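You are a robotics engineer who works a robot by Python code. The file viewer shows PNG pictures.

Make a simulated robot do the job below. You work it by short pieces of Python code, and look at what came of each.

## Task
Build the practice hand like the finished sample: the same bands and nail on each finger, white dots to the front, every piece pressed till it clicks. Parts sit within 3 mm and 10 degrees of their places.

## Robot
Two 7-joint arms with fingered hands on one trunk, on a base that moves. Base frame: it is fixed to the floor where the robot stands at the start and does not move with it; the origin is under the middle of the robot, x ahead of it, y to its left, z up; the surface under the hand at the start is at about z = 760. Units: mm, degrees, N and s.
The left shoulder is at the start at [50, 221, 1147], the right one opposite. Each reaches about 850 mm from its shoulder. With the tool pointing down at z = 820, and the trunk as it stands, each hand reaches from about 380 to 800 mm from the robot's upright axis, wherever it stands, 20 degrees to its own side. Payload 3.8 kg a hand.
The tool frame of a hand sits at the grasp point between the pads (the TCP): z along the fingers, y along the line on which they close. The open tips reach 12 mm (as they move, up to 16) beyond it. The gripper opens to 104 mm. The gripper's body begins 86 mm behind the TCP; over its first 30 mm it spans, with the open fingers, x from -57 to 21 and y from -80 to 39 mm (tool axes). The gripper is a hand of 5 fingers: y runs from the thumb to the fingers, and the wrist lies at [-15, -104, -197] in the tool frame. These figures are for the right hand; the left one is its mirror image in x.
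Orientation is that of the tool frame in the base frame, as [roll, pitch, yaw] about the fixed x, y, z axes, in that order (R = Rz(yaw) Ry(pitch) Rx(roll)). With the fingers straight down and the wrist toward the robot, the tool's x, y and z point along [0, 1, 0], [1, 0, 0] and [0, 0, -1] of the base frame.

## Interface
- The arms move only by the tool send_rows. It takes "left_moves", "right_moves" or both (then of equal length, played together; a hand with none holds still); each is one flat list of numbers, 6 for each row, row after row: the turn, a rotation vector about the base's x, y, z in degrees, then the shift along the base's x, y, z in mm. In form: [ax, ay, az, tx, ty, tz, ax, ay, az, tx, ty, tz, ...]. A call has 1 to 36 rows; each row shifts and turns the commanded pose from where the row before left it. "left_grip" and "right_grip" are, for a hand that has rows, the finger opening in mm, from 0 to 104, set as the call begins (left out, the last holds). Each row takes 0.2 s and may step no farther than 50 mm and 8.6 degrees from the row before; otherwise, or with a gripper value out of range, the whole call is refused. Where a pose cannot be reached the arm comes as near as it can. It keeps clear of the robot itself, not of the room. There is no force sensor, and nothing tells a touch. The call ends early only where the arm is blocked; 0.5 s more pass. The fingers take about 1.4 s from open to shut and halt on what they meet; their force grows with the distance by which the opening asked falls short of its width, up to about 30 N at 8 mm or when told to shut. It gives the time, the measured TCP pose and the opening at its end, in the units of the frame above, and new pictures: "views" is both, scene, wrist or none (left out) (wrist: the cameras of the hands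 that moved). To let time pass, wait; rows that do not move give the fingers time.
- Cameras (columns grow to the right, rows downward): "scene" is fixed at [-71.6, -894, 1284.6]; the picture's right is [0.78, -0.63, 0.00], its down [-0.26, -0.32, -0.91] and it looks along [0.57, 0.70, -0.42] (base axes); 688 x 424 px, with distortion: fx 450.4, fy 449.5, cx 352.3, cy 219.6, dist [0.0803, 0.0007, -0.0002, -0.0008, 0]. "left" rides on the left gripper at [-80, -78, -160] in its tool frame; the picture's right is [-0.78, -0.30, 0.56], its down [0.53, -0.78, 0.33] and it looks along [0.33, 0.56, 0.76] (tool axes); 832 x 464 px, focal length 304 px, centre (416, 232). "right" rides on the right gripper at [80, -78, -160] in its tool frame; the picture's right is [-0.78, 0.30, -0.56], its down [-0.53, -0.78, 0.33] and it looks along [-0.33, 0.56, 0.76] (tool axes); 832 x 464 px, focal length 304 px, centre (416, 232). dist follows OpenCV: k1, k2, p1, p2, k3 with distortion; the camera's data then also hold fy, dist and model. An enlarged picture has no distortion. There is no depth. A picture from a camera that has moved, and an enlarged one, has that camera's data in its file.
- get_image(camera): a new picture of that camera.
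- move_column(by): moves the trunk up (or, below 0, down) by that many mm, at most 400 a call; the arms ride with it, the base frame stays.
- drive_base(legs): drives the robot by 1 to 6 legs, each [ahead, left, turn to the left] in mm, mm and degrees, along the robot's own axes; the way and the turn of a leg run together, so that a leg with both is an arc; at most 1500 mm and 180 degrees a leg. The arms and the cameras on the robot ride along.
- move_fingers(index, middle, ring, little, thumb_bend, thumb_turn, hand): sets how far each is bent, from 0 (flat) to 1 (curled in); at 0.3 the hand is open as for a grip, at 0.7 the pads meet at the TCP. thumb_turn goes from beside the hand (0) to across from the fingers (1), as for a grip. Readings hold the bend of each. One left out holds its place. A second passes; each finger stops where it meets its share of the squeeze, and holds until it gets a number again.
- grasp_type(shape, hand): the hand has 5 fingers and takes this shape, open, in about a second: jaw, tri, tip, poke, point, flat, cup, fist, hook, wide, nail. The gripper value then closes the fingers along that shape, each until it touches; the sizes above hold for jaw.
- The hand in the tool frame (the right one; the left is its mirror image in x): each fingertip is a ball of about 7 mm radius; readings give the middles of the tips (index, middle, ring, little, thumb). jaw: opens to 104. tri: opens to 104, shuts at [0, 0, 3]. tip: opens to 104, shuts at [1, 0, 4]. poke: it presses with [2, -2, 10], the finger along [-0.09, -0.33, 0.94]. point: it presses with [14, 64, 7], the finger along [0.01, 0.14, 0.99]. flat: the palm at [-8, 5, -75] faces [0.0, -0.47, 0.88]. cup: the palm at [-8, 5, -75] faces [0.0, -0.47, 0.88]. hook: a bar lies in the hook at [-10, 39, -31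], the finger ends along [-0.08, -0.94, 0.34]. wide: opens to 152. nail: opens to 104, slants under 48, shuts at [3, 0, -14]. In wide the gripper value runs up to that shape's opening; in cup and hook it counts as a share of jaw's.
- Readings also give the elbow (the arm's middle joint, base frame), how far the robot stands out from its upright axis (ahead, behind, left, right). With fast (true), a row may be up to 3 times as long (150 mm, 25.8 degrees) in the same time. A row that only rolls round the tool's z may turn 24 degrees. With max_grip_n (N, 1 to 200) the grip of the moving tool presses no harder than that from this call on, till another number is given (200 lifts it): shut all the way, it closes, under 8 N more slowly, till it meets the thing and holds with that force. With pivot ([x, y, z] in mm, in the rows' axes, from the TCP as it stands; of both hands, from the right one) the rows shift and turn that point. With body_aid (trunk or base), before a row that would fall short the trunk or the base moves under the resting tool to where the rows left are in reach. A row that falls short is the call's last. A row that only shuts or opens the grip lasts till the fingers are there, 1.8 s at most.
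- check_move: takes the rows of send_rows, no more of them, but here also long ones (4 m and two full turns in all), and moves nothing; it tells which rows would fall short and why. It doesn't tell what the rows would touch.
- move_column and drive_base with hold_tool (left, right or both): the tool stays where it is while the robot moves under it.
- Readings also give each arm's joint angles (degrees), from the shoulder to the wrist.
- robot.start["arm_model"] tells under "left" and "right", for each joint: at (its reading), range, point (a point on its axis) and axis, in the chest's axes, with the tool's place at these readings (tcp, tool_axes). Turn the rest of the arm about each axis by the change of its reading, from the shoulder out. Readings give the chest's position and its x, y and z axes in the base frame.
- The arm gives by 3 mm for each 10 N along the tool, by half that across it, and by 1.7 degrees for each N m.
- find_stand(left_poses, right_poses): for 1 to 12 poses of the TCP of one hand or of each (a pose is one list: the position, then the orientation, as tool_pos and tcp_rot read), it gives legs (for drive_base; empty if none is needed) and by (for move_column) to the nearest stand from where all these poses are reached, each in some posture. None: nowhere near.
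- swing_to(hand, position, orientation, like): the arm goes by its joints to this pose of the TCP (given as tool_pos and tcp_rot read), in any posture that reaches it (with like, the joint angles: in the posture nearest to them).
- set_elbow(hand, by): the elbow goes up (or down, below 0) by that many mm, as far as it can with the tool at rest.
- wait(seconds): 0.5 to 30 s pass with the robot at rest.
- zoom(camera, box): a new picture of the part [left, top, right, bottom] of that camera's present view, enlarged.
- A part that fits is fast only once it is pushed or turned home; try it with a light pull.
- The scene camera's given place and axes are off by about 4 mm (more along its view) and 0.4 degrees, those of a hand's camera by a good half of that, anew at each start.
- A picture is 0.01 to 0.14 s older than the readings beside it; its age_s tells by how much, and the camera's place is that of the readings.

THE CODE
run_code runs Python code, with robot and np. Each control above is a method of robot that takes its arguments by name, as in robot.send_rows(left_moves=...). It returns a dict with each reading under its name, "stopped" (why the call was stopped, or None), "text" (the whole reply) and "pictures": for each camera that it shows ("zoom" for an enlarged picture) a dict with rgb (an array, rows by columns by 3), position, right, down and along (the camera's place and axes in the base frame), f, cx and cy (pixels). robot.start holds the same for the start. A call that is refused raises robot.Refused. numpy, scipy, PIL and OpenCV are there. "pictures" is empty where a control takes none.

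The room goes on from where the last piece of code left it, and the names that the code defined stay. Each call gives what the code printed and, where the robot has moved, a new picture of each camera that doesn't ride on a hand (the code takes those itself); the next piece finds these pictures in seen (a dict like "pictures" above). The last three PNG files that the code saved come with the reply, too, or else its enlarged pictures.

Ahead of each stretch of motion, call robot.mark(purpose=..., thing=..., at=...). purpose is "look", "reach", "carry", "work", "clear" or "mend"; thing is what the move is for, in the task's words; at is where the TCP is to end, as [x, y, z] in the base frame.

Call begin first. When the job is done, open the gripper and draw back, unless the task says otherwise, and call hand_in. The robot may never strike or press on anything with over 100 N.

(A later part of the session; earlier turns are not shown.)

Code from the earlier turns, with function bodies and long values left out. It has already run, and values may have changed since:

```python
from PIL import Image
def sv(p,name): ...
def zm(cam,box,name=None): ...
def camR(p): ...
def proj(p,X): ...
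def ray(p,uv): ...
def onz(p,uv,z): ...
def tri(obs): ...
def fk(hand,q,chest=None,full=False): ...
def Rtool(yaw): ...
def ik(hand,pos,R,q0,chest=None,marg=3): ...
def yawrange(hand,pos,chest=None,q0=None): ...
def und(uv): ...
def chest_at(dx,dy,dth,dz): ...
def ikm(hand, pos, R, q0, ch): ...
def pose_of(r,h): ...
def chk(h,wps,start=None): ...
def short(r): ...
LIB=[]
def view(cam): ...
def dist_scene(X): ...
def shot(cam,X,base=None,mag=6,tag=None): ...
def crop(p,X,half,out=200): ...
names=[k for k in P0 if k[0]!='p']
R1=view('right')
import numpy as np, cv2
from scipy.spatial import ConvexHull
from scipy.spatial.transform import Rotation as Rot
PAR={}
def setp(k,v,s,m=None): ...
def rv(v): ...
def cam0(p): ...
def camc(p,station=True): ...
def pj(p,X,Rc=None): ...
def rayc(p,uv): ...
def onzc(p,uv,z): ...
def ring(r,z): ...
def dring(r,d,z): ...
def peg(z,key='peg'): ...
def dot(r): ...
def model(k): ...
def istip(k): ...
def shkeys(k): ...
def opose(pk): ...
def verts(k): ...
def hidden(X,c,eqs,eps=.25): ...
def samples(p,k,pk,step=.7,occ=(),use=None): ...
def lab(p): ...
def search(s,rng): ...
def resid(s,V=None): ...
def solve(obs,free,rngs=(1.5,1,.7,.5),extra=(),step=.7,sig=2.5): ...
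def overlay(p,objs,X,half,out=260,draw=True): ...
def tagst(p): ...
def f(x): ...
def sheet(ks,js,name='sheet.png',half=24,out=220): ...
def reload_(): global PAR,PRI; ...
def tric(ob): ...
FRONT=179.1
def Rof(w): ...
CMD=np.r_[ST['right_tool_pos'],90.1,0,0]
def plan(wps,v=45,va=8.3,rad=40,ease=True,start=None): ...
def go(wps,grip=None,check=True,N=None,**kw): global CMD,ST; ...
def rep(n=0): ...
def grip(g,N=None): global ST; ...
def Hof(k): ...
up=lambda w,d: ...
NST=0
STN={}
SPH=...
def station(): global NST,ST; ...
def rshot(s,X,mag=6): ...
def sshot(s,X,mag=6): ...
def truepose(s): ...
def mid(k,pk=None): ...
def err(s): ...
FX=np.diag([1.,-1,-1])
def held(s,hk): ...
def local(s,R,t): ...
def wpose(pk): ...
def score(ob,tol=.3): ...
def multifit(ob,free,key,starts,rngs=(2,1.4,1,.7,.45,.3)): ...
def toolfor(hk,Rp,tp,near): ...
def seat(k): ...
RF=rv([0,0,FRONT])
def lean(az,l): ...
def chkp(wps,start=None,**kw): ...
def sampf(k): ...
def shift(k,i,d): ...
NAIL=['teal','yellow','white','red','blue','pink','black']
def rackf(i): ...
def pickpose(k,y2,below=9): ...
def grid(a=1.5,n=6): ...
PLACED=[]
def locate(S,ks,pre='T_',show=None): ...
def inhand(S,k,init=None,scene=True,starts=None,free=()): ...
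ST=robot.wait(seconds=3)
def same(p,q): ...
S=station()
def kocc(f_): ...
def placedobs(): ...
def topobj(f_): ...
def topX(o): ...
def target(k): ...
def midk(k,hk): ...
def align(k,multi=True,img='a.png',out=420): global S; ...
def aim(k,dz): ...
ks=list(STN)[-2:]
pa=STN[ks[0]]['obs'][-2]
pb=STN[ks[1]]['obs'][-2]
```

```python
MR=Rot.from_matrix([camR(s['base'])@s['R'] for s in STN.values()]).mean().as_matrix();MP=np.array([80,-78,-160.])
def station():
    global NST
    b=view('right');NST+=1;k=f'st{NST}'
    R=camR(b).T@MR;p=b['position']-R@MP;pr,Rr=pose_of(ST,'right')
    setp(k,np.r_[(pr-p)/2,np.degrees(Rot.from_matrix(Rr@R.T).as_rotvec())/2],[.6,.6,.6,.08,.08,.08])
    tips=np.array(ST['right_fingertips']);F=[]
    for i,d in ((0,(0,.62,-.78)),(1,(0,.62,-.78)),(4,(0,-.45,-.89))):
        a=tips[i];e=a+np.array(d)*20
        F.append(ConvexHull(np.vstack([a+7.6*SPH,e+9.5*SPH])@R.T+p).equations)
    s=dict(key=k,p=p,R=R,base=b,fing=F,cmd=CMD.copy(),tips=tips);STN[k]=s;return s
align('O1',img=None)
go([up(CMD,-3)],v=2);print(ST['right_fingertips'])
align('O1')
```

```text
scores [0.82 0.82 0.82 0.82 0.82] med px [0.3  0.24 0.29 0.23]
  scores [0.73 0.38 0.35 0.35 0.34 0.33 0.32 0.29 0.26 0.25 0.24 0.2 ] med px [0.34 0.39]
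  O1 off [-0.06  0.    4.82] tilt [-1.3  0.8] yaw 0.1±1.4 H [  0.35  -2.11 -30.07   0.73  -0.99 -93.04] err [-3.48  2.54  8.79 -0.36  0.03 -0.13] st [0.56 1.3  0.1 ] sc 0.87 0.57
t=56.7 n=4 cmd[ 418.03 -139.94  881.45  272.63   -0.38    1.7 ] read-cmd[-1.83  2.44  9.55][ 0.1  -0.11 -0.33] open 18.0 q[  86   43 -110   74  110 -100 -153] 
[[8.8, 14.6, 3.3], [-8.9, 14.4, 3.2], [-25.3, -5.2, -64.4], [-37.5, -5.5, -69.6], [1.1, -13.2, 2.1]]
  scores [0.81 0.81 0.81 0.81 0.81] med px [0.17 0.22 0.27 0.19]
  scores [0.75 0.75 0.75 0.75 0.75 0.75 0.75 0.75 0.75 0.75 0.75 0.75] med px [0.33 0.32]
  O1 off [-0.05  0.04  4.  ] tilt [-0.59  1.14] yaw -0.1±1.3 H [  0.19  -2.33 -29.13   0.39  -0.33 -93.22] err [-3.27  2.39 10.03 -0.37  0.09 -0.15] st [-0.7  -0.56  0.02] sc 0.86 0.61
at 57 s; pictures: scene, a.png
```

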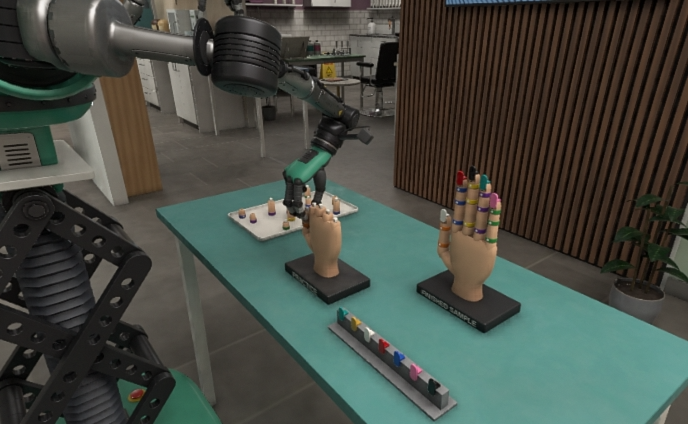

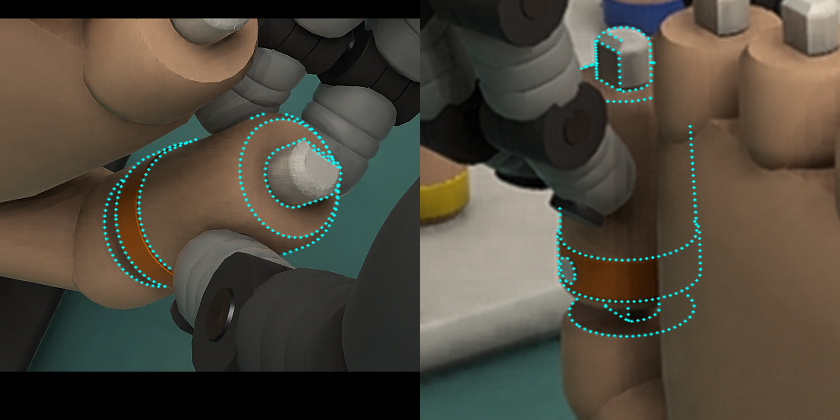

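```python
go([up(CMD,-4)],v=2.5);print(ST['right_fingertips'])
align('O1')
```

```text
t=57.6 n=4 cmd[ 418.03 -139.94  877.45  272.63   -0.38    1.7 ] read-cmd[-2.53  3.04  8.35][ 0.1  -0.11 -0.33] open 18.3 q[  86   43 -110   73  110 -100 -153] 
[[8.8, 14.6, 3.3], [-8.9, 14.4, 3.2], [-25.3, -5.2, -64.4], [-37.5, -5.5, -69.6], [-0.3, -13.0, 1.8]]
  scores [0.81 0.81 0.81 0.81 0.81] med px [0.29 0.31 0.3 ]
  scores [0.72 0.72 0.72 0.72 0.72 0.72 0.72 0.72 0.72 0.72 0.72 0.72] med px [0.34 0.35]
  O1 off [-0.11  0.05  0.03] tilt [-0.76  1.62] yaw 0.8±1.4 H [  0.32  -2.8  -28.78  -0.06  -0.49 -92.41] err [-2.87  2.54  9.69 -0.34  0.1  -0.12] st [-0.97  0.91 -0.48] sc 0.85 0.58
at 58 s; pictures: scene, a.png
```

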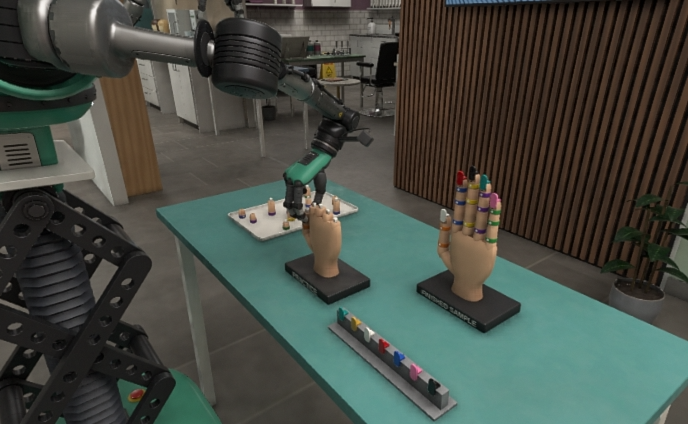

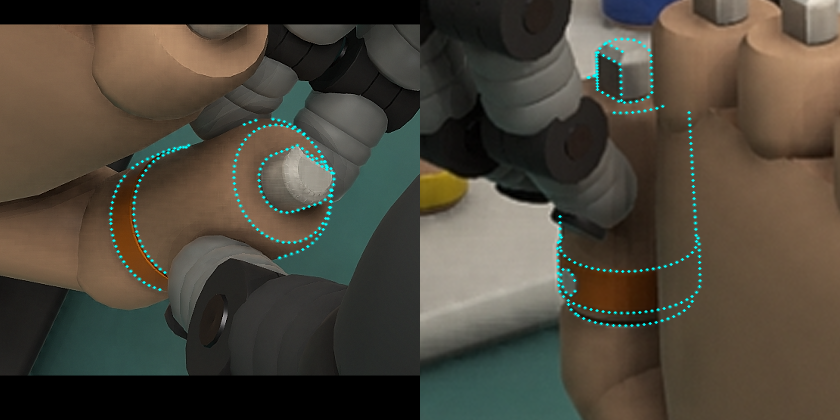

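```python
go([up(CMD,7.5)],v=5);print(ST['right_fingertips'])
align('O1')
```

```text
t=58.6 n=4 cmd[ 418.03 -139.94  884.95  272.63   -0.38    1.7 ] read-cmd[-2.03  2.04  1.25][ 0.1  -0.01 -0.33] open 17.9 q[  86   43 -109   74  110 -100 -153] 
[[8.8, 14.6, 3.3], [-9.0, 14.4, 4.6], [-25.3, -5.2, -64.4], [-37.5, -5.5, -69.6], [-0.3, -13.0, 1.8]]
  scores [0.81 0.81 0.81 0.81 0.81] med px [0.49 0.25 0.3  0.26]
  scores [0.7  0.7  0.7  0.7  0.7  0.7  0.7  0.7  0.7  0.7  0.7  0.22] med px [0.36 0.35]
  O1 off [-0.12  0.03 -0.03] tilt [-0.1  1.4] yaw 0.9±1.4 H [ -0.17  -2.78 -29.9    0.25   0.16 -92.32] err [-2.82  2.04  3.25 -0.3   0.1  -0.06] st [ 0.64 -0.41 -0.32] sc 0.82 0.58
at 59 s; pictures: scene, a.png
```

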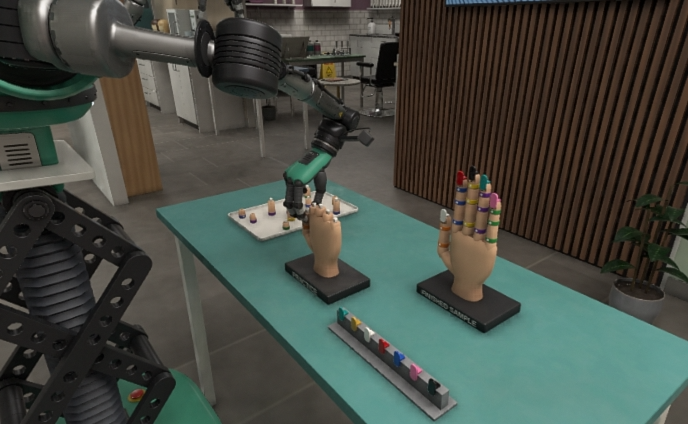

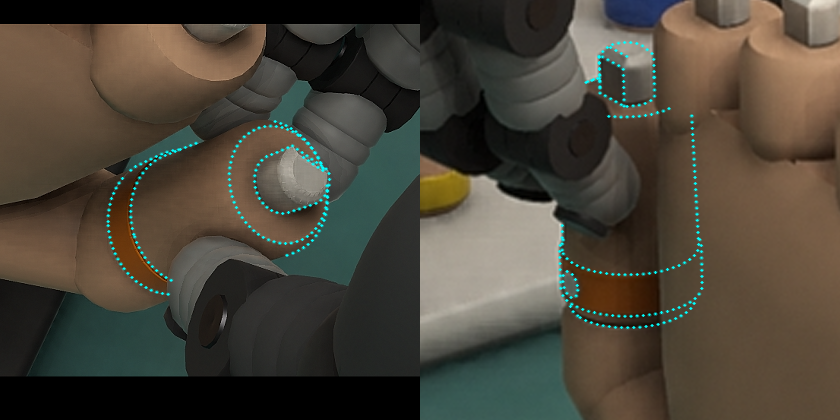

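```python
robot.mark(purpose='clear',thing='long orange thumb piece',at=list(map(float,CMD[:3]+[0,0,40])))
grip(34)
def record(k):
    global S
    S=station();f_=k[0];allo=[topobj(g) for g in 'OBYPG' if g!=f_]
    setp('P_'+k,[*target(k),0,0,FRONT],[.5,.5,2,1,1,3]);o=(k,'P_'+k);X=mid(k,'P_'+k)
    i='OBYPG'.index(f_);ob=[]
    for a in sorted(allo,key=lambda a:np.linalg.norm(topX(a)-X))[:3]:
        p=rshot(S,topX(a))
        if p is not None: ob.append((p,*a,dict(occ=[b for b in allo if b!=a]+[o])))
    oh=[(rshot(S,X,5.5),*o,dict(occ=allo)),(sshot(S,X),*o,dict(occ=allo))]
    multifit(ob,[S['key']],S['key'],grid())
    multifit(oh,['P_'+k],'P_'+k,[np.array([0,0,z,0,0,0.]) for z in (0,2,4)])
    SS,sd=solve(ob+oh,[S['key'],'P_'+k],rngs=(.5,.35,.3),step=.5)
    w=PAR['P_'+k];print(f"  placed {k}: off {w[:3]-target(k)} tilt {w[3:5]} yaw {w[5]-FRONT:.1f} err {err(S)} sc {score(oh[:1]):.2f} {score(oh[1:]):.2f}")
    PLACED.append(k);return oh
oh=record('O1')
Y2D=dict(O2=89.1,G1=89.1,B1=89.1,P1=89.1,Y1=269.1,G2=89.1,G3=269.1,B2=89.1,P2=269.1,Y2=269.1,B3=89.1,P3=269.1,Y3=89.1)
for dz in (0,-50,-100):
    sh=np.array([.28*dz,0,-dz,0,0,0]);out=[]
    for k,y2 in Y2D.items():
        W=pickpose(k,y2);Wt=np.r_[seat(k)+[0,0,Hof(k)-6],y2,0,0]
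        r=short(chkp([up(CMD,60)]+[w+sh for w in [up(W,70),W,up(W,60),up(Wt,30),up(Wt,-8)]]))
        if r!='ok':out.append((k,r[r.find('(')+1:].replace('(1 is at the shoulder)','')[:75]))
    print(dz,*out,sep='\n  ')
Image.fromarray(overlay(oh[1][0],[oh[1][1:]],mid('O1','P_O1'),34,400,False)).save('a.png')
```

```text
t=60.1 n=1 cmd[ 418.03 -139.94  884.95  272.63   -0.38    1.7 ] read-cmd[-1.03  1.74  3.05][ 0.1  -0.01 -0.33] open 31.7 q[  86   43 -109   74  110 -100 -153] 
  tips [8.3, 23.5, 4.0] [-8.4, 23.8, 3.8] [0.0, -25.0, 3.0]
  scores [0.81 0.81 0.81 0.81 0.81] med px [0.27 0.29 0.29]
  scores [0.71 0.71 0.23] med px [0.36 0.31]
  placed O1: off [ 0.03 -0.02 -0.02] tilt [-0.19  1.14] yaw 0.5 err [-2.04  1.57  3.27 -0.31  0.12 -0.07] sc 0.82 0.57
0
  ('G1', 'row 5: the arm is stretched; short by 41.0 mm and 11.0 degrees')
  ('B1', 'row 10: the arm is stretched; short by 12.0 mm and 0.0 degrees')
  ('B2', 'row 10: joint 2 at its end ; short by 34.0 mm and 0.0 degrees')
  ('Y3', 'row 10: the arm is stretched; short by 27.0 mm and 18.0 degrees')
-50
  ('G1', 'row 6: the arm is stretched; short by 21.0 mm and 0.0 degrees')
  ('Y3', 'row 10: the arm is stretched; short by 16.0 mm and 10.0 degrees')
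-100
  ('Y3', 'row 10: the arm is stretched; short by 4.0 mm and 3.0 degrees')
at 60 s; pictures: scene, a.png
```

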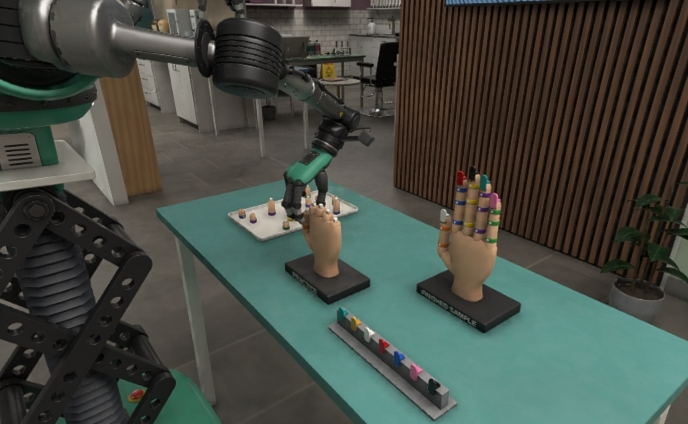

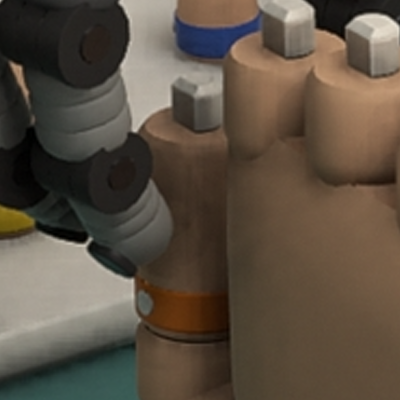

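```python
def caps(op=36):
    d=(op-36)/2;C_=[]
    for x in (9,-9):
        ch=[((x,25+d,4),8),((x,37+d*.85,-12),9),((x,44+d*.55,-36),10),((x,32,-78),12)];C_+=list(zip(ch[:-1],ch[1:]))
    for ch in ([((0,-25-d,3),8),((0,-37-d*.8,-14),10),((0,-50-d*.4,-45),12),((3,-52,-85),20)],[((-25,-5,-62),8),((-25,0,-42),9),((-26,25,-38),9),((-26,30,-78),11)],[((-37,-6,-68),8),((-39,-2,-48),9),((-44,20,-46),9),((-46,22,-85),11)]):
        C_+=list(zip(ch[:-1],ch[1:]))
    return np.array([[*(np.array(a[0])*(1-t)+np.array(b[0])*t),a[1]*(1-t)+b[1]*t] for a,b in C_ for t in np.linspace(0,1,6)])
def drawcaps(p,s,op,X,half,out=500):
    im=overlay(p,[],X,half,out);Rc,c=camc(p);uv=pj(p,X);k=out/(2*half*p['f']/((np.array(X)-c)@Rc[2]));pt,Rt=truepose(s)
    for b in caps(op)[[i for i in range(len(caps())) if i%6 in (0,5)]]:
        Xw=pt+Rt@b[:3];u=(pj(p,Xw)-uv)*k+out/2;cv2.circle(im,(int(u[0]),int(u[1])),int(b[3]*k*p['f']/((Xw-c)@Rc[2])),(0,255,255),1,cv2.LINE_AA)
    return im
sc=[p for p in LIB if p['cam']=='scene' and 'fing' in p]
p2=[p for p in sc if p['fing'] is STN['st2']['fing']][0];p3=sshot(S,(412,-140,920),4)
Image.fromarray(np.hstack([drawcaps(p2,STN['st2'],12,(561,213,825),65,600),drawcaps(p3,S,32,(412,-140,920),75,600)])).save('a.png')
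```

```text
at 60 s; pictures: a.png
```

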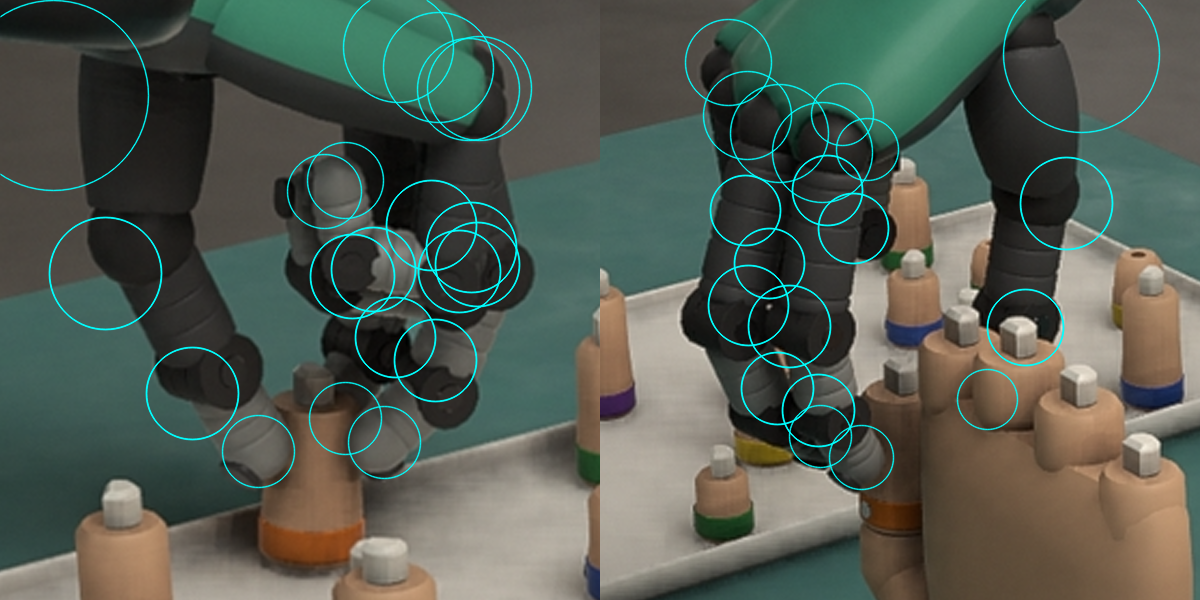

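```python
INTRAY=[k for k in names if k!='O1'];INRACK=list(NAIL)
def obstacles(skip=()):
    O_=[]
    for k in INTRAY:
        if k in skip: continue
        T=PAR['T_'+k];O_.append((k,T[0],T[1],PAR['sh_'+k][0]+.3,T[2]+Hof(k)))
        if not istip(k):O_.append((k+'peg',T[0],T[1],4.5,T[2]+Hof(k)+8))
    for f_ in 'OBYPG':
        T=PAR['T_k'+f_];O_.append(('k'+f_,T[0],T[1],PAR['sh_k'+f_][0]+2,T[2]))
        if f_!='O':O_.append(('palm'+f_,T[0],T[1],15.5,T[2]-14))
        if f_+'1' not in PLACED and 'k'+f_ not in skip:O_.append(('k'+f_+'peg',T[0],T[1],4.5,T[2]+8))
    for k in PLACED:
        if k in skip: continue
        T=PAR['P_'+k]
        if k[0]=='n':
            for y in (-4.5,0,4.5):O_.append((k,T[0]-8.4,T[1]+y,2.3,T[2]+16.4))
            O_.append((k+'tab',T[0],T[1],5.5,T[2]+3.7));continue
        O_.append((k,T[0],T[1],PAR['sh_'+k][0],T[2]+Hof(k)))
        if not istip(k):O_.append((k+'peg',T[0],T[1],4.5,T[2]+Hof(k)+8))
    for n in INRACK:
        if n in skip: continue
        T=opose('R_'+n)[1]
        for y in (-4.5,0,4.5):O_.append((n,T[0]-8.4,T[1]+y,2.3,T[2]+16.4))
    for f_ in 'OBYPG':
        T=opose('S_n'+f_)[1];O_.append(('sample',T[0],T[1],18,T[2]+17))
    return O_
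def clear(ws,op,skip=(),extra=None,cp=None):
    O_=obstacles(skip);A_=np.array([o[1:] for o in O_]);best=(1e9,);Cc=caps(op) if cp is None else cp
    Cc=np.vstack([Cc,[[80,-78,-160,30],[-15,-104,-197,65],[-15,-40,-125,45]]])
    if extra is not None:Cc=np.vstack([Cc,extra])
    for i,w in enumerate(np.atleast_2d(ws)):
        X=w[:3]+Cc[:,:3]@Rof(w).T
        dr=np.linalg.norm(X[:,None,:2]-A_[None,:,:2],axis=-1)-A_[:,2];dz=X[:,None,2]-A_[:,3]
        d=np.where((dr>0)&(dz>0),np.hypot(dr,dz),np.maximum(dr,dz))-Cc[:,3:]
        j=np.unravel_index(d.argmin(),d.shape)
        if d[j]<best[0]:best=(round(float(d[j]),1),O_[j[1]][0],i,Cc[j[0],:3].round().tolist())
    return best
def dense(wps,E,**kw):
    Q=plan(wps,**kw)[1];return np.vstack([np.linspace(a,b,4)[:-1] for a,b in zip(Q[:-1],Q[1:])]+[Q[-1:]])+E
def below(k): return (12.5+2 if istip(k) else 9)
for k,y2 in Y2D.items():
    W=pickpose(k,y2,below(k));print(k,W[:4],clear([W,up(W,10),up(W,20)],34,skip=[k]))
k='O2';W=pickpose(k,89.1,below(k));E=np.array([-2.4,2.5,3.6,0,0,0])
wps=[up(CMD,50),up(W,125)-E];print(clear(dense(wps,E,rad=35),32,skip=['O1']),short(chkp(wps)))
```

```text
O2 [578.81  58.54 782.18  29.61] (14.2, 'Y2', 0, [0.0, -34.0, -11.0])
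G1 [639.44 210.81 791.62 153.25] (13.6, 'G3', 0, [0.0, -29.0, -4.0])
B1 [634.84  57.4  798.66  33.87] (13.5, 'Y2peg', 0, [0.0, -36.0, -14.0])
P1 [487.93 166.52 800.68  54.83] (9.3, 'P2peg', 0, [9.0, 34.0, -9.0])
Y1 [510.93  98.73 803.69 133.15] (3.3, 'P2peg', 0, [9.0, 29.0, -2.0])
G2 [468.98  58.19 779.62  64.12] (28.1, 'Y1', 0, [9.0, 24.0, 4.0])
G3 [643.06 160.87 776.6  107.67] (-11.7, 'B2', 0, [0.0, -34.0, -11.0])
B2 [602.47 151.73 783.63  39.77] (11.4, 'Y2', 0, [-9.0, 34.0, -9.0])
P2 [530.37 138.59 785.67  54.47] (-9.7, 'P1', 0, [0.0, -39.0, -20.0])
Y2 [592.57 100.61 787.64 108.52] (14.0, 'B1peg', 0, [-44.0, 20.0, -46.0])
B3 [414.49 198.8  777.63 181.61] (-5.4, 'P3', 0, [0.0, -36.0, -14.0])
P3 [422.05 151.78 778.66  70.7 ] (11.2, 'P1', 0, [9.0, 42.0, -31.0])
Y3 [672.26 114.58 779.62  25.07] (1.9, 'G3', 0, [0.0, -36.0, -14.0])
(4.3, 'palmB', 3, [9.0, 23.0, 4.0]) ok
at 60 s; pictures: scene
```

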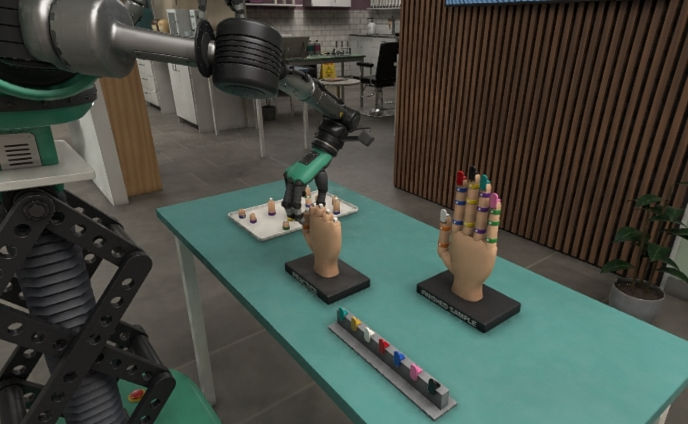

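```python
robot.mark(purpose='reach',thing='orange thumb tip',at=list(map(float,W[:3])))
go(wps,rad=35)
pb=pose_of(ST,'right')[0];ST=robot.move_column(by=-100);pa=pose_of(ST,'right')[0];print(pa-pb,ST['right_tcp_rot'],ST['chest position'],ST['stopped'])
CMD[2]-=100;rep()
def nearparts(k,n=3):
    X=PAR['T_'+k][:3];c=[j for j in INTRAY if j!=k];out=[]
    for j in sorted(c,key=lambda j:np.linalg.norm(PAR['T_'+j][:3]-X)):
        uv=proj(S['base'],mid(j))
        if 30<uv[0]<800 and 20<uv[1]<444 and not (uv[0]>425 and uv[1]>175+max(0,uv[0]-560)*.6):out.append(j)
    return out[:n]
def look(k,img='a.png'):
    global S
    S=station();ob=locate(S,[k]+nearparts(k))
    if img:Image.fromarray(overlay(ob[0][0],[ob[0][1:]],mid(k),30,320)).save(img)
    return ob
ob=look('O2');print([o[1] for o in ob])
```

```text
t=67.0 n=32 cmd[581.21  56.04 903.58  29.61   0.     0.  ] read-cmd[-3.31  3.76  1.92][ 0.01 -0.22 -0.11] open 32.4 q[  84   11 -104   66   56  -90  121] 
[  0.3  -1.1 -97.9] [-179.9, -0.4, 29.7] [10.0, 150.9, 1152.9] None
t=68.8 n=0 cmd[581.21  56.04 803.58  29.61   0.     0.  ] read-cmd[-3.01  2.66  4.02][ 0.28 -0.3   0.1 ] open 32.4 q[  62   12  -62   75   14 -109  104] 
  scores [0.81 0.81 0.81 0.81 0.81] med px [0.38 0.32 0.35 0.29]
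  station [ 0.05  0.95 -0.29 -0.08 -0.    0.02] err [-3.44  2.1   5.06 -0.05  0.13 -0.14]
['O2', 'Y2', 'B1', 'Y1']
at 69 s; pictures: scene, a.png
```

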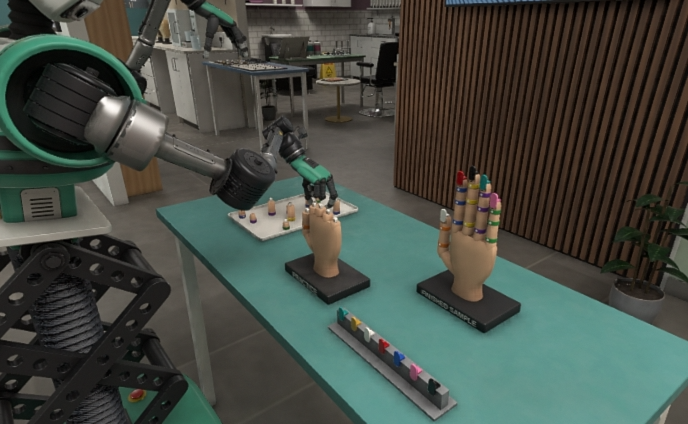

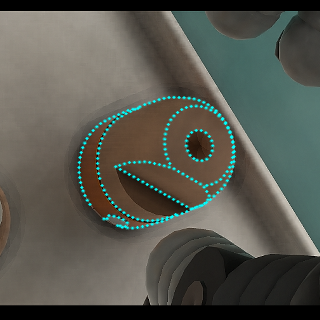

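```python
def ask(k):
    r=PAR['sh_'+k][0] if istip(k) else PAR['sh_'+k][1]+.15
    return round((r+7)+np.sqrt((r+7)**2-81)-14-5.2,1)
def take(k,y2,img='a.png',bl=None):
    global S
    W=pickpose(k,y2,bl or below(k));E=err(S);E[4:]*=0.5
    d=CMD[2]-(W-E)[2];go([up(W,max(d*.55,1))-E,W-E],v=12)
    grip(ask(k),N=12)
    S=station();ob=locate(S,nearparts(k)) if nearparts(k) else None
    hk,oh=inhand(S,k,local(S,*opose('T_'+k)),scene=False)
    if img:Image.fromarray(overlay(oh[0][0],[oh[0][1:]],mid(k,hk),28,360)).save(img)
    INTRAY.remove(k)
take('O2',89.1)
```

```text
t=70.0 n=4 cmd[582.25  56.43 777.13  29.66  -0.07   0.07] read-cmd[-2.35  1.87  5.37][-0.01 -0.34 -0.16] open 32.9 q[  60   11  -63   72   13 -105  105] 
t=71.4 n=1 cmd[582.25  56.43 777.13  29.66  -0.07   0.07] read-cmd[-2.95  1.17  4.57][ 0.02  0.02 -0.06] open 14.0 q[  60   11  -63   72   13 -105  105] 
  tips [9.2, 12.2, 3.4] [-9.5, 11.1, 3.1] [0.6, -12.4, 2.1]
  scores [0.83 0.83 0.83 0.8  0.46] med px [0.31 0.29 0.43]
  station [ 0.09  0.86  0.93 -0.11  0.    0.06] err [-3.82  1.6   3.74 -0.1  -0.13  0.05]
  scores [0.78 0.78 0.78 0.78 0.78 0.78 0.78 0.78 0.76 0.63 0.29 0.25 0.23] med px [0.37]
  H [  0.72   0.15 -16.27  -3.38  -0.96  87.88] sd [0.18 0.25 0.44 0.29 0.29 0.48] world [578.95  58.46 764.59  -2.67  -2.37 117.45]
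at 71 s; pictures: scene, a.png
```

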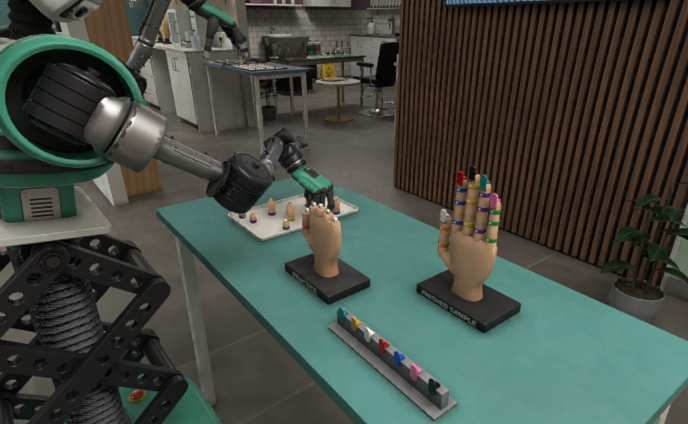

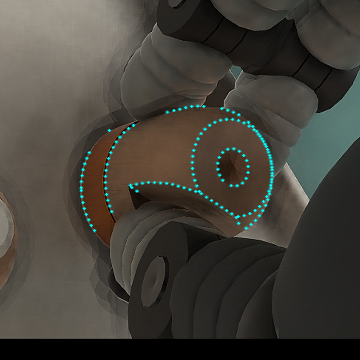

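```python
def ask(k):
    r=PAR['sh_'+k][0] if istip(k) else PAR['sh_'+k][1]+.15
    t=6.2 if istip(k) and Y2D[k]<180 else r
    return round((t+7)+np.sqrt((r+7)**2-81)-14-5.2,1)
print(ask('O2'));grip(ask('O2'),N=12)
S=station();hk,oh=inhand(S,'O2',scene=False)
Image.fromarray(overlay(oh[0][0],[oh[0][1:]],mid('O2',hk),24,500)).save('a.png')
```

```text
9.0
t=72.1 n=1 cmd[582.25  56.43 777.13  29.66  -0.07   0.07] read-cmd[-2.85  1.17  4.77][-0.07 -0.03 -0.06] open 11.8 q[  60   11  -63   72   13 -105  105] 
  tips [7.9, 12.0, 3.3] [-9.5, 11.1, 3.1] [0.3, -12.2, 2.7]
  scores [0.79 0.79 0.79 0.79 0.79 0.79 0.79 0.79 0.79 0.78 0.45 0.44 0.39] med px [0.32]
  H [  0.54   0.35 -16.67  -1.98  -0.73  87.73] sd [0.18 0.25 0.44 0.33 0.29 0.49] world [579.15  57.94 764.36  -1.49  -1.53 117.29]
at 72 s; pictures: scene, a.png
```

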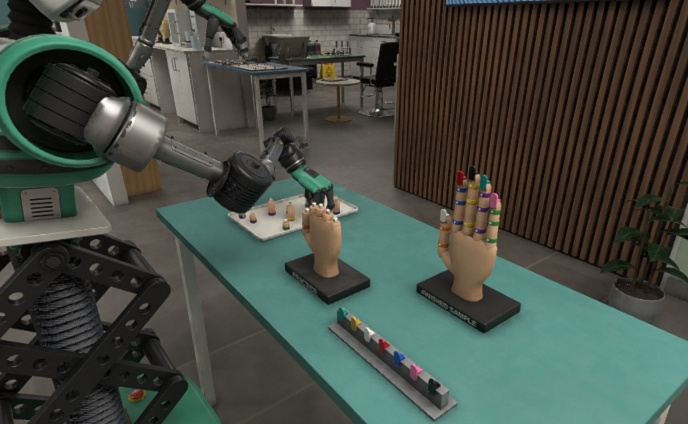

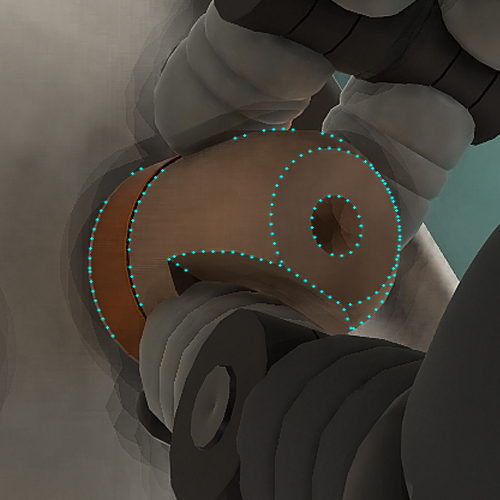

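```python
def heldsph(k):
    d=PAR['H_'+k];Q=rv([d[3],d[4],0])@rv([0,0,d[5]])
    if k[0]=='n': P_=[([8.4,0,-4],7),([0,0,-4],4),([8.4,0,9],7)]
    else: r=PAR['sh_'+k][0];P_=[([np.cos(a)*(r-3),np.sin(a)*(r-3),z],3.3) for a in np.arange(0,6.2,.785) for z in (3,12)]
    return np.array([[*(FX@(d[:3]+Q@x)),r] for x,r in P_])
def carry(k,y2,thing,dz=13,lift=70,over=30,side=(0,0),E=None,mids=None):
    Wt=toolfor('H_'+k,RF,target(k)+[0,0,dz],y2);E=err(S)*[1,1,1,0,0,0] if E is None else E
    robot.mark(purpose='carry',thing=thing,at=list(map(float,up(Wt,-dz)[:3])))
    b=up(Wt,over)-E;b[:2]+=side
    wps=[up(CMD,lift)]+(mids or [])+[b,Wt-E]
    c=clear(dense(wps,E,rad=35,va=8),12,extra=heldsph(k));c2=clear([up(Wt,-dz-2)],32,skip=[topobj(k[1] if k[0]=='n' else k[0])[0]]);print('  clear',c,c2)
    if c[0]<2 or c2[0]<1: raise Exception('tight')
    go(wps,rad=35,va=8)
carry('O2',89.1,'orange thumb tip')
align('O2')
```

```text
clear (5.0, 'O1peg', 36, [1.0, -8.0, 14.0]) (9.8, 'palmB', 0, [-9.0, 23.0, 4.0])
t=75.0 n=12 cmd[ 416.75 -139.18  920.34   91.37   -0.77    1.96] read-cmd[-2.95  4.78  4.66][0.03 0.02 0.12] open 11.8 q[ 39  95 -36 138  61 -61  53] 
  scores [0.77 0.77 0.77 0.69 0.39] med px [0.57 0.45]
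  scores [0.81 0.81 0.81 0.81 0.81 0.81 0.81 0.81 0.81 0.29 0.21 0.2 ] med px [0.41 0.23]
  O2 off [-0.15  3.64 14.33] tilt [-0.07 -2.9 ] yaw 0.0±0.4 H [  0.63   0.32 -16.97  -4.91  -0.65  87.75] err [-3.53  4.53  5.54  0.   -0.06  0.03] st [-0.38  0.44  1.54] sc 0.82 0.80
at 75 s; pictures: scene, a.png
```

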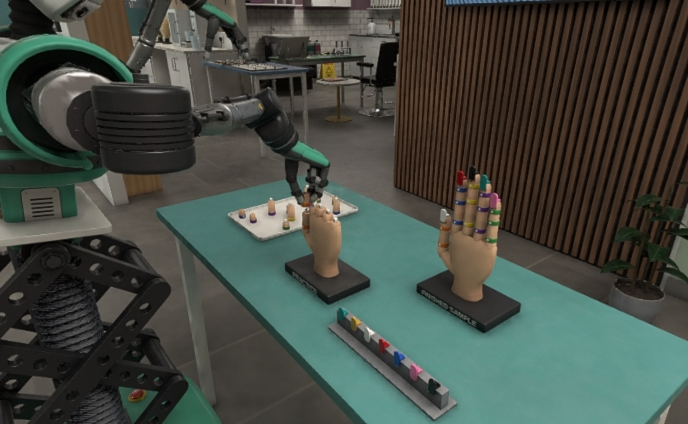

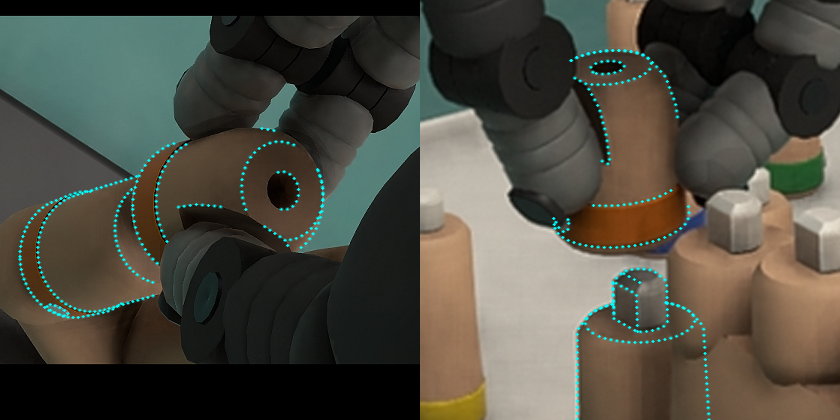

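```python
import io,contextlib
def quiet(f,*a,**k):
    with contextlib.redirect_stdout(io.StringIO()): return f(*a,**k)
def visible(X):
    uv=proj(S['base'],X);return 20<uv[0]<810 and 15<uv[1]<450 and not (uv[0]>440 and uv[1]>175+max(0,uv[0]-560)*.6)
def align(k,img='a.png',out=420):
    global S
    S=station();f_=k[1] if k[0]=='n' else k[0];hk=held(S,'H_'+k)
    setp('H_'+k,PAR['H_'+k],[2,2,1.5,4,4,5]);allo=placedobs();to=topobj(f_)
    cand=[o for o in allo if visible(topX(o))];cand.sort(key=lambda o:np.linalg.norm(topX(o)-target(k)))
    occ=lambda o:[a for a in allo if a!=o and np.linalg.norm(topX(a)-topX(o))<75]+[(k,hk)]
    ob=[(rshot(S,topX(o)),*o,dict(occ=occ(o))) for o in cand[:4]]
    X=midk(k,hk);nb=[a for a in allo if np.linalg.norm(topX(a)-X)<75]
    oh=[(rshot(S,X,5.5),k,hk,dict(occ=nb)),(sshot(S,X),k,hk,dict(occ=nb))]
    quiet(multifit,ob,[S['key']],S['key'],grid())
    h=np.radians(1)*(10 if k[0]=='n' else Hof(k)-below(k))
    st=grid(1.2)+[np.array([-b*h,a*h,0,a,b,0.]) for a,b in ((4,0),(-4,0),(0,4),(0,-4))]+[np.array([0,0,z,0,0,0.]) for z in (-1.5,2,4)]
    quiet(multifit,oh,['H_'+k],'H_'+k,st)
    fr=[S['key'],'H_'+k]
    if to[0][0]!='k': setp(to[1],PAR[to[1]],[.12,.12,.12,.6,.6,1]);fr.append(to[1])
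    SS,sd=solve(ob+oh+[(oh[1][0],*to,dict(occ=occ(to)))],fr,rngs=(.7,.5,.35,.3),step=.5)
    w=wpose(hk);d=w[:3]-target(k)
    print(f"  {k} off {d} tilt {w[3:5]} yaw {w[5]-FRONT:.1f}±{sd['H_'+k][5]:.1f} H {PAR['H_'+k]} err {err(S)} top {PAR[to[1]][3:]} sc {score(ob):.2f} {score(oh[:1]):.2f} {score(oh[1:]):.2f}")
    if img: Image.fromarray(np.hstack([overlay(o[0],[o[1:],(*to,dict(occ=[(k,hk)]))],(X+target(k))/2+[0,0,3],32 if k[0]!='n' else 24,out) for o in oh])).save(img)
    S['obs']=ob+oh;return np.r_[d,w[3:5],w[5]-FRONT]
align('O2',img=None)
go([aim('O2',9.5)],v=6)
d=align('O2')
```

```text
O2 off [-0.14  3.63 14.23] tilt [-0.3 -3. ] yaw 0.1±0.5 H [  0.89   0.59 -16.27  -5.03  -0.39  87.79] err [-3.18  4.28  4.77  0.03 -0.03  0.06] top [ -0.21   1.19 179.79] sc 0.81 0.80 0.79
t=76.1 n=3 cmd[ 417.74 -142.9   915.53   91.28   -0.47    4.96] read-cmd[-2.34  1.5   3.17][ 0.06 -0.37  0.11] open 12.9 q[ 39  93 -36 136  63 -62  50] 
  O2 off [ 0.05 -0.73  8.24] tilt [0.57 0.24] yaw -0.2±0.4 H [  1.15   0.86 -16.18  -4.44  -0.97  87.6 ] err [-2.79  2.93  3.47  0.06 -0.03 -0.3 ] top [  0.36   1.47 179.84] sc 0.86 0.78 0.72
at 76 s; pictures: scene, a.png
```

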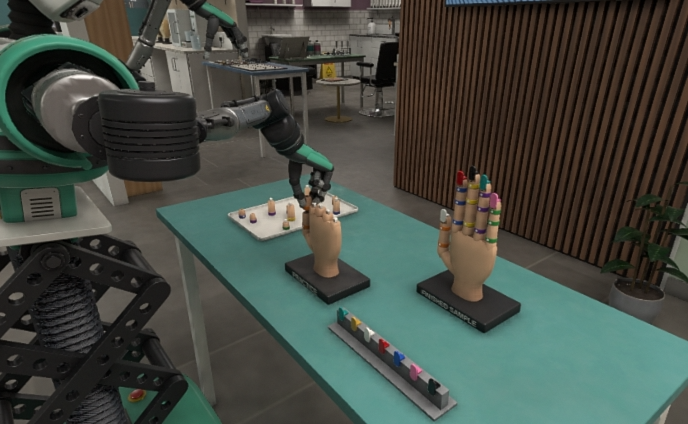

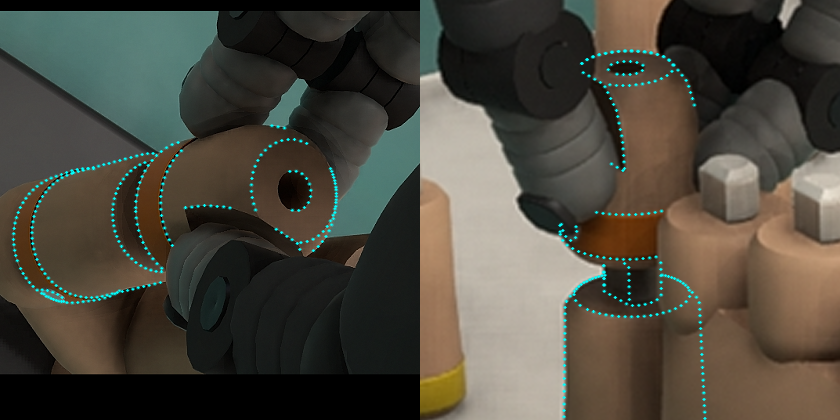

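```python
def press(k,thing,over=7.5,v=3.5,img='a.png'):
    w=aim(k,0);robot.mark(purpose='work',thing=thing,at=list(map(float,(w+err(S))[:3])))
    w1=w.copy();w1[2]=CMD[2]-1.5
    go([w1,up(w,-over)],v=v,rad=1);print('  tips',np.array(ST['right_fingertips'])[[0,1,4]].tolist())
    return align(k,img)
d=press('O2','orange thumb tip')
```

```text
t=77.8 n=7 cmd[ 417.62 -142.    899.81   91.44   -1.05    4.72] read-cmd[-1.92  3.1   8.79][-0.17 -0.05 -0.08] open 13.0 q[ 38  92 -37 135  61 -62  51] 
  tips [[8.6, 10.6, 4.3], [-8.4, 10.1, 1.7], [0.3, -13.2, 1.7]]
  O2 off [ 0.1  -0.54 -0.39] tilt [ 0.61 -0.24] yaw 0.6±0.5 H [  1.01   0.85 -15.1   -4.93  -1.72  88.38] err [-2.93  2.65  9.45 -0.11 -0.18 -0.07] top [  0.17   1.18 179.86] sc 0.85 0.82 0.78
at 78 s; pictures: scene, a.png
```

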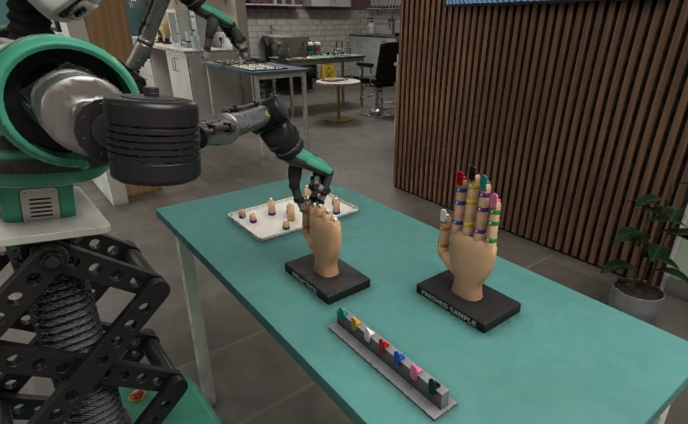

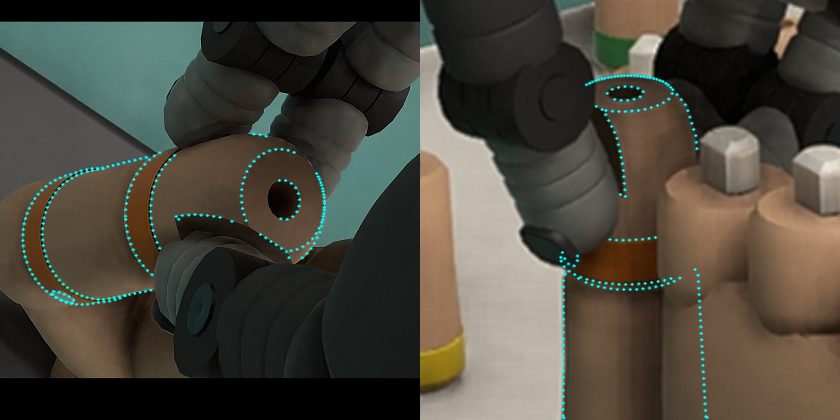

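```python
def release(k,thing,op=32,lift=7.5):
    go([up(CMD,lift)],v=7,check=False)
    robot.mark(purpose='clear',thing=thing,at=list(map(float,CMD[:3]+[0,0,40])))
    grip(op);return record(k)
def record(k):
    global S
    S=station();allo=placedobs();pk='P_'+k
    setp(pk,[*target(k),0,0,FRONT],[.6,.6,2,1.5,1.5,4]);o=(k,pk);X=midk(k,pk)
    cand=[a for a in allo if visible(topX(a))];cand.sort(key=lambda a:np.linalg.norm(topX(a)-X))
    nb=[a for a in allo if np.linalg.norm(topX(a)-X)<75]
    ob=[(rshot(S,topX(a)),*a,dict(occ=[b for b in nb if b!=a]+[o])) for a in cand[:3]]
    oh=[(rshot(S,X,5.5),*o,dict(occ=nb)),(sshot(S,X),*o,dict(occ=nb))]
    quiet(multifit,ob,[S['key']],S['key'],grid())
    quiet(multifit,oh,[pk],pk,[np.array([0,0,z,0,0,0.]) for z in (0,2,4)])
    SS,sd=solve(ob+oh,[S['key'],pk],rngs=(.5,.35,.3),step=.5)
    w=PAR[pk];print(f"  placed {k}: off {w[:3]-target(k)} tilt {w[3:5]} yaw {w[5]-FRONT:.1f} err {err(S)} sc {score(ob):.2f} {score(oh[:1]):.2f} {score(oh[1:]):.2f}")
    PLACED.append(k);return oh
oh=release('O2','orange thumb tip')
def nailpose(n,h=11.7):
    R,t=opose('R_'+n);y=np.degrees(np.arctan2(R[1,0],R[0,0]))%360-90
    return np.r_[t+R@[8.4,0,h+3.5],y,0,0]
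W=nailpose('white');E=err(S)*[1,1,1,0,0,0];print(W)
wps=[up(CMD,55),np.r_[350,-330,965,90,0,0],up(W,70)-E,up(W,45)-E]
print(clear(dense(wps,E,rad=35),32,skip=['O2','O1']),short(chkp(wps+[W-E])))
```

```text
t=78.6 n=3 cmd[ 417.62 -142.    907.31   91.44   -1.05    4.72] read-cmd[-1.92  0.8   2.39][-0.07  0.06 -0.18] open 12.8 q[ 38  92 -37 136  61 -62  51] 
t=80.1 n=1 cmd[ 417.62 -142.    907.31   91.44   -1.05    4.72] read-cmd[-2.42  1.    3.19][-0.17 -0.05 -0.08] open 32.2 q[ 38  92 -37 136  61 -62  51] 
  tips [9.4, 23.0, 3.2] [-7.4, 22.7, 3.5] [-0.4, -23.6, 2.7]
  placed O2: off [-0.32 -0.49 -0.4 ] tilt [ 0.92 -0.18] yaw 0.6 err [-2.66  1.66  2.15 -0.12 -0.16  0.04] sc 0.82 0.80 0.83
[ 328.02 -438.41  809.55   89.46    0.      0.  ]
(9.5, 'palmB', 0, [-9.0, 23.0, 4.0]) ok
at 80 s; pictures: scene, 524_zoom.png, 525_zoom.png, 526_zoom.png
```

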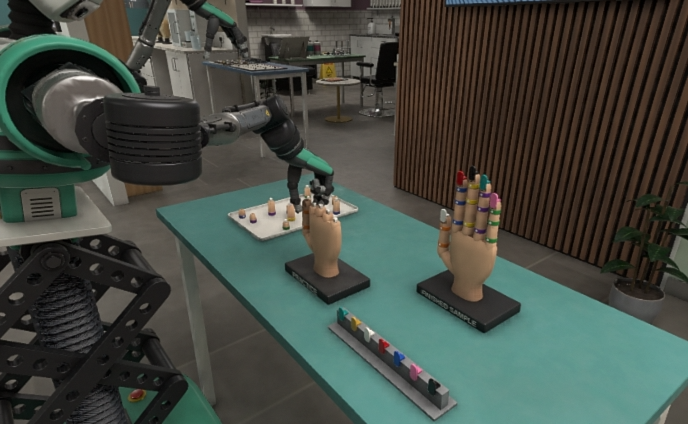

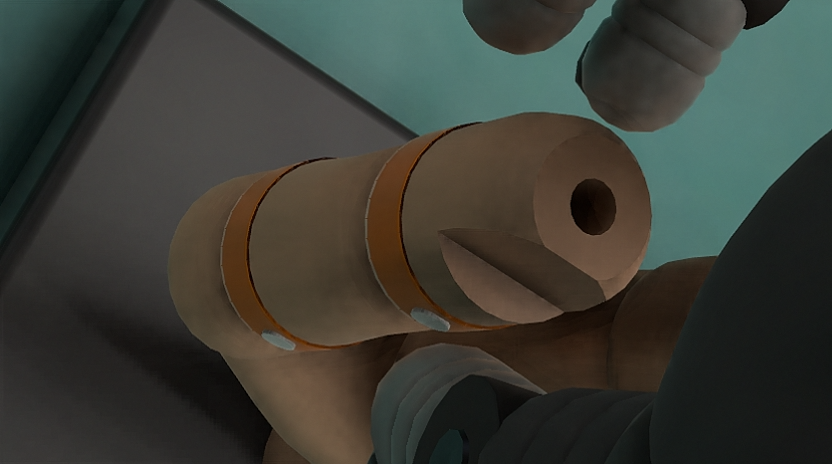

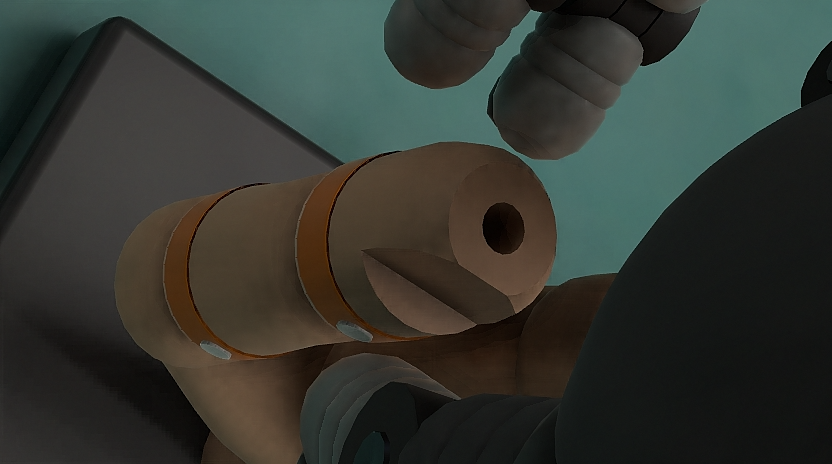

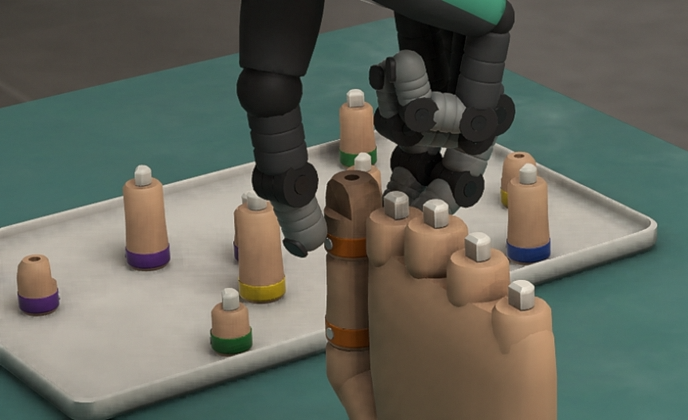

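```python
robot.mark(purpose='reach',thing='white nail',at=list(map(float,W[:3])))
go(wps,rad=35)
ST=robot.grasp_type(shape='tip',hand='right')
go([up(W,16)-E],grip=16,v=6)
def looknail(n,img='a.png',joint=False):
    global S
    S=station();ns=sorted(INRACK,key=lambda m:abs(NAIL.index(m)-NAIL.index(n)))
    ns=[m for m in ns if m==n or (visible(opose('R_'+m)[1]) and m!='black')][:4]
    ob=[(rshot(S,opose('R_'+m)[1]+[-4,0,3]),'n','R_'+m) for m in ns]
    for o in ob:
        if o[2]=='R_black':o[0]['mask']=None
    SS,sd=multifit(ob,[S['key']],S['key'],grid());print('  station',PAR[S['key']],'err',err(S))
    if img:Image.fromarray(np.hstack([overlay(o[0],[o[1:]],opose(o[2])[1]+[-4,0,3],20,340) for o in ob])).save(img)
    return ob
ob=looknail('white');print(ST['right_fingertips'])
```

```text
t=82.8 n=11 cmd[ 330.68 -440.07  852.4    89.46    0.      0.  ] read-cmd[-3.08  2.67  2.4 ][0.   0.   0.24] open 32.9 q[ 69 119 -90 104 119 -28 -32] 
t=85.6 n=7 cmd[ 330.68 -440.07  823.4    89.46    0.      0.  ] read-cmd[-2.88  2.67  3.6 ][0.   0.   0.24] open 15.3 q[ 70 116 -94 102 120 -24 -34] 
  scores [0.83 0.83 0.83 0.83 0.26] med px [0.47 0.27 0.91 0.49]
  station [-0.98  1.01  0.01 -0.   -0.02  0.1 ] err [-3.11  3.3   3.04  0.22 -0.01  0.04]
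[[0.7, 14.1, 2.9], [-8.8, -4.0, -47.4], [-24.4, -7.1, -54.6], [-36.1, -7.5, -61.3], [0.3, -16.2, 3.1]]
at 86 s; pictures: scene, a.png
```

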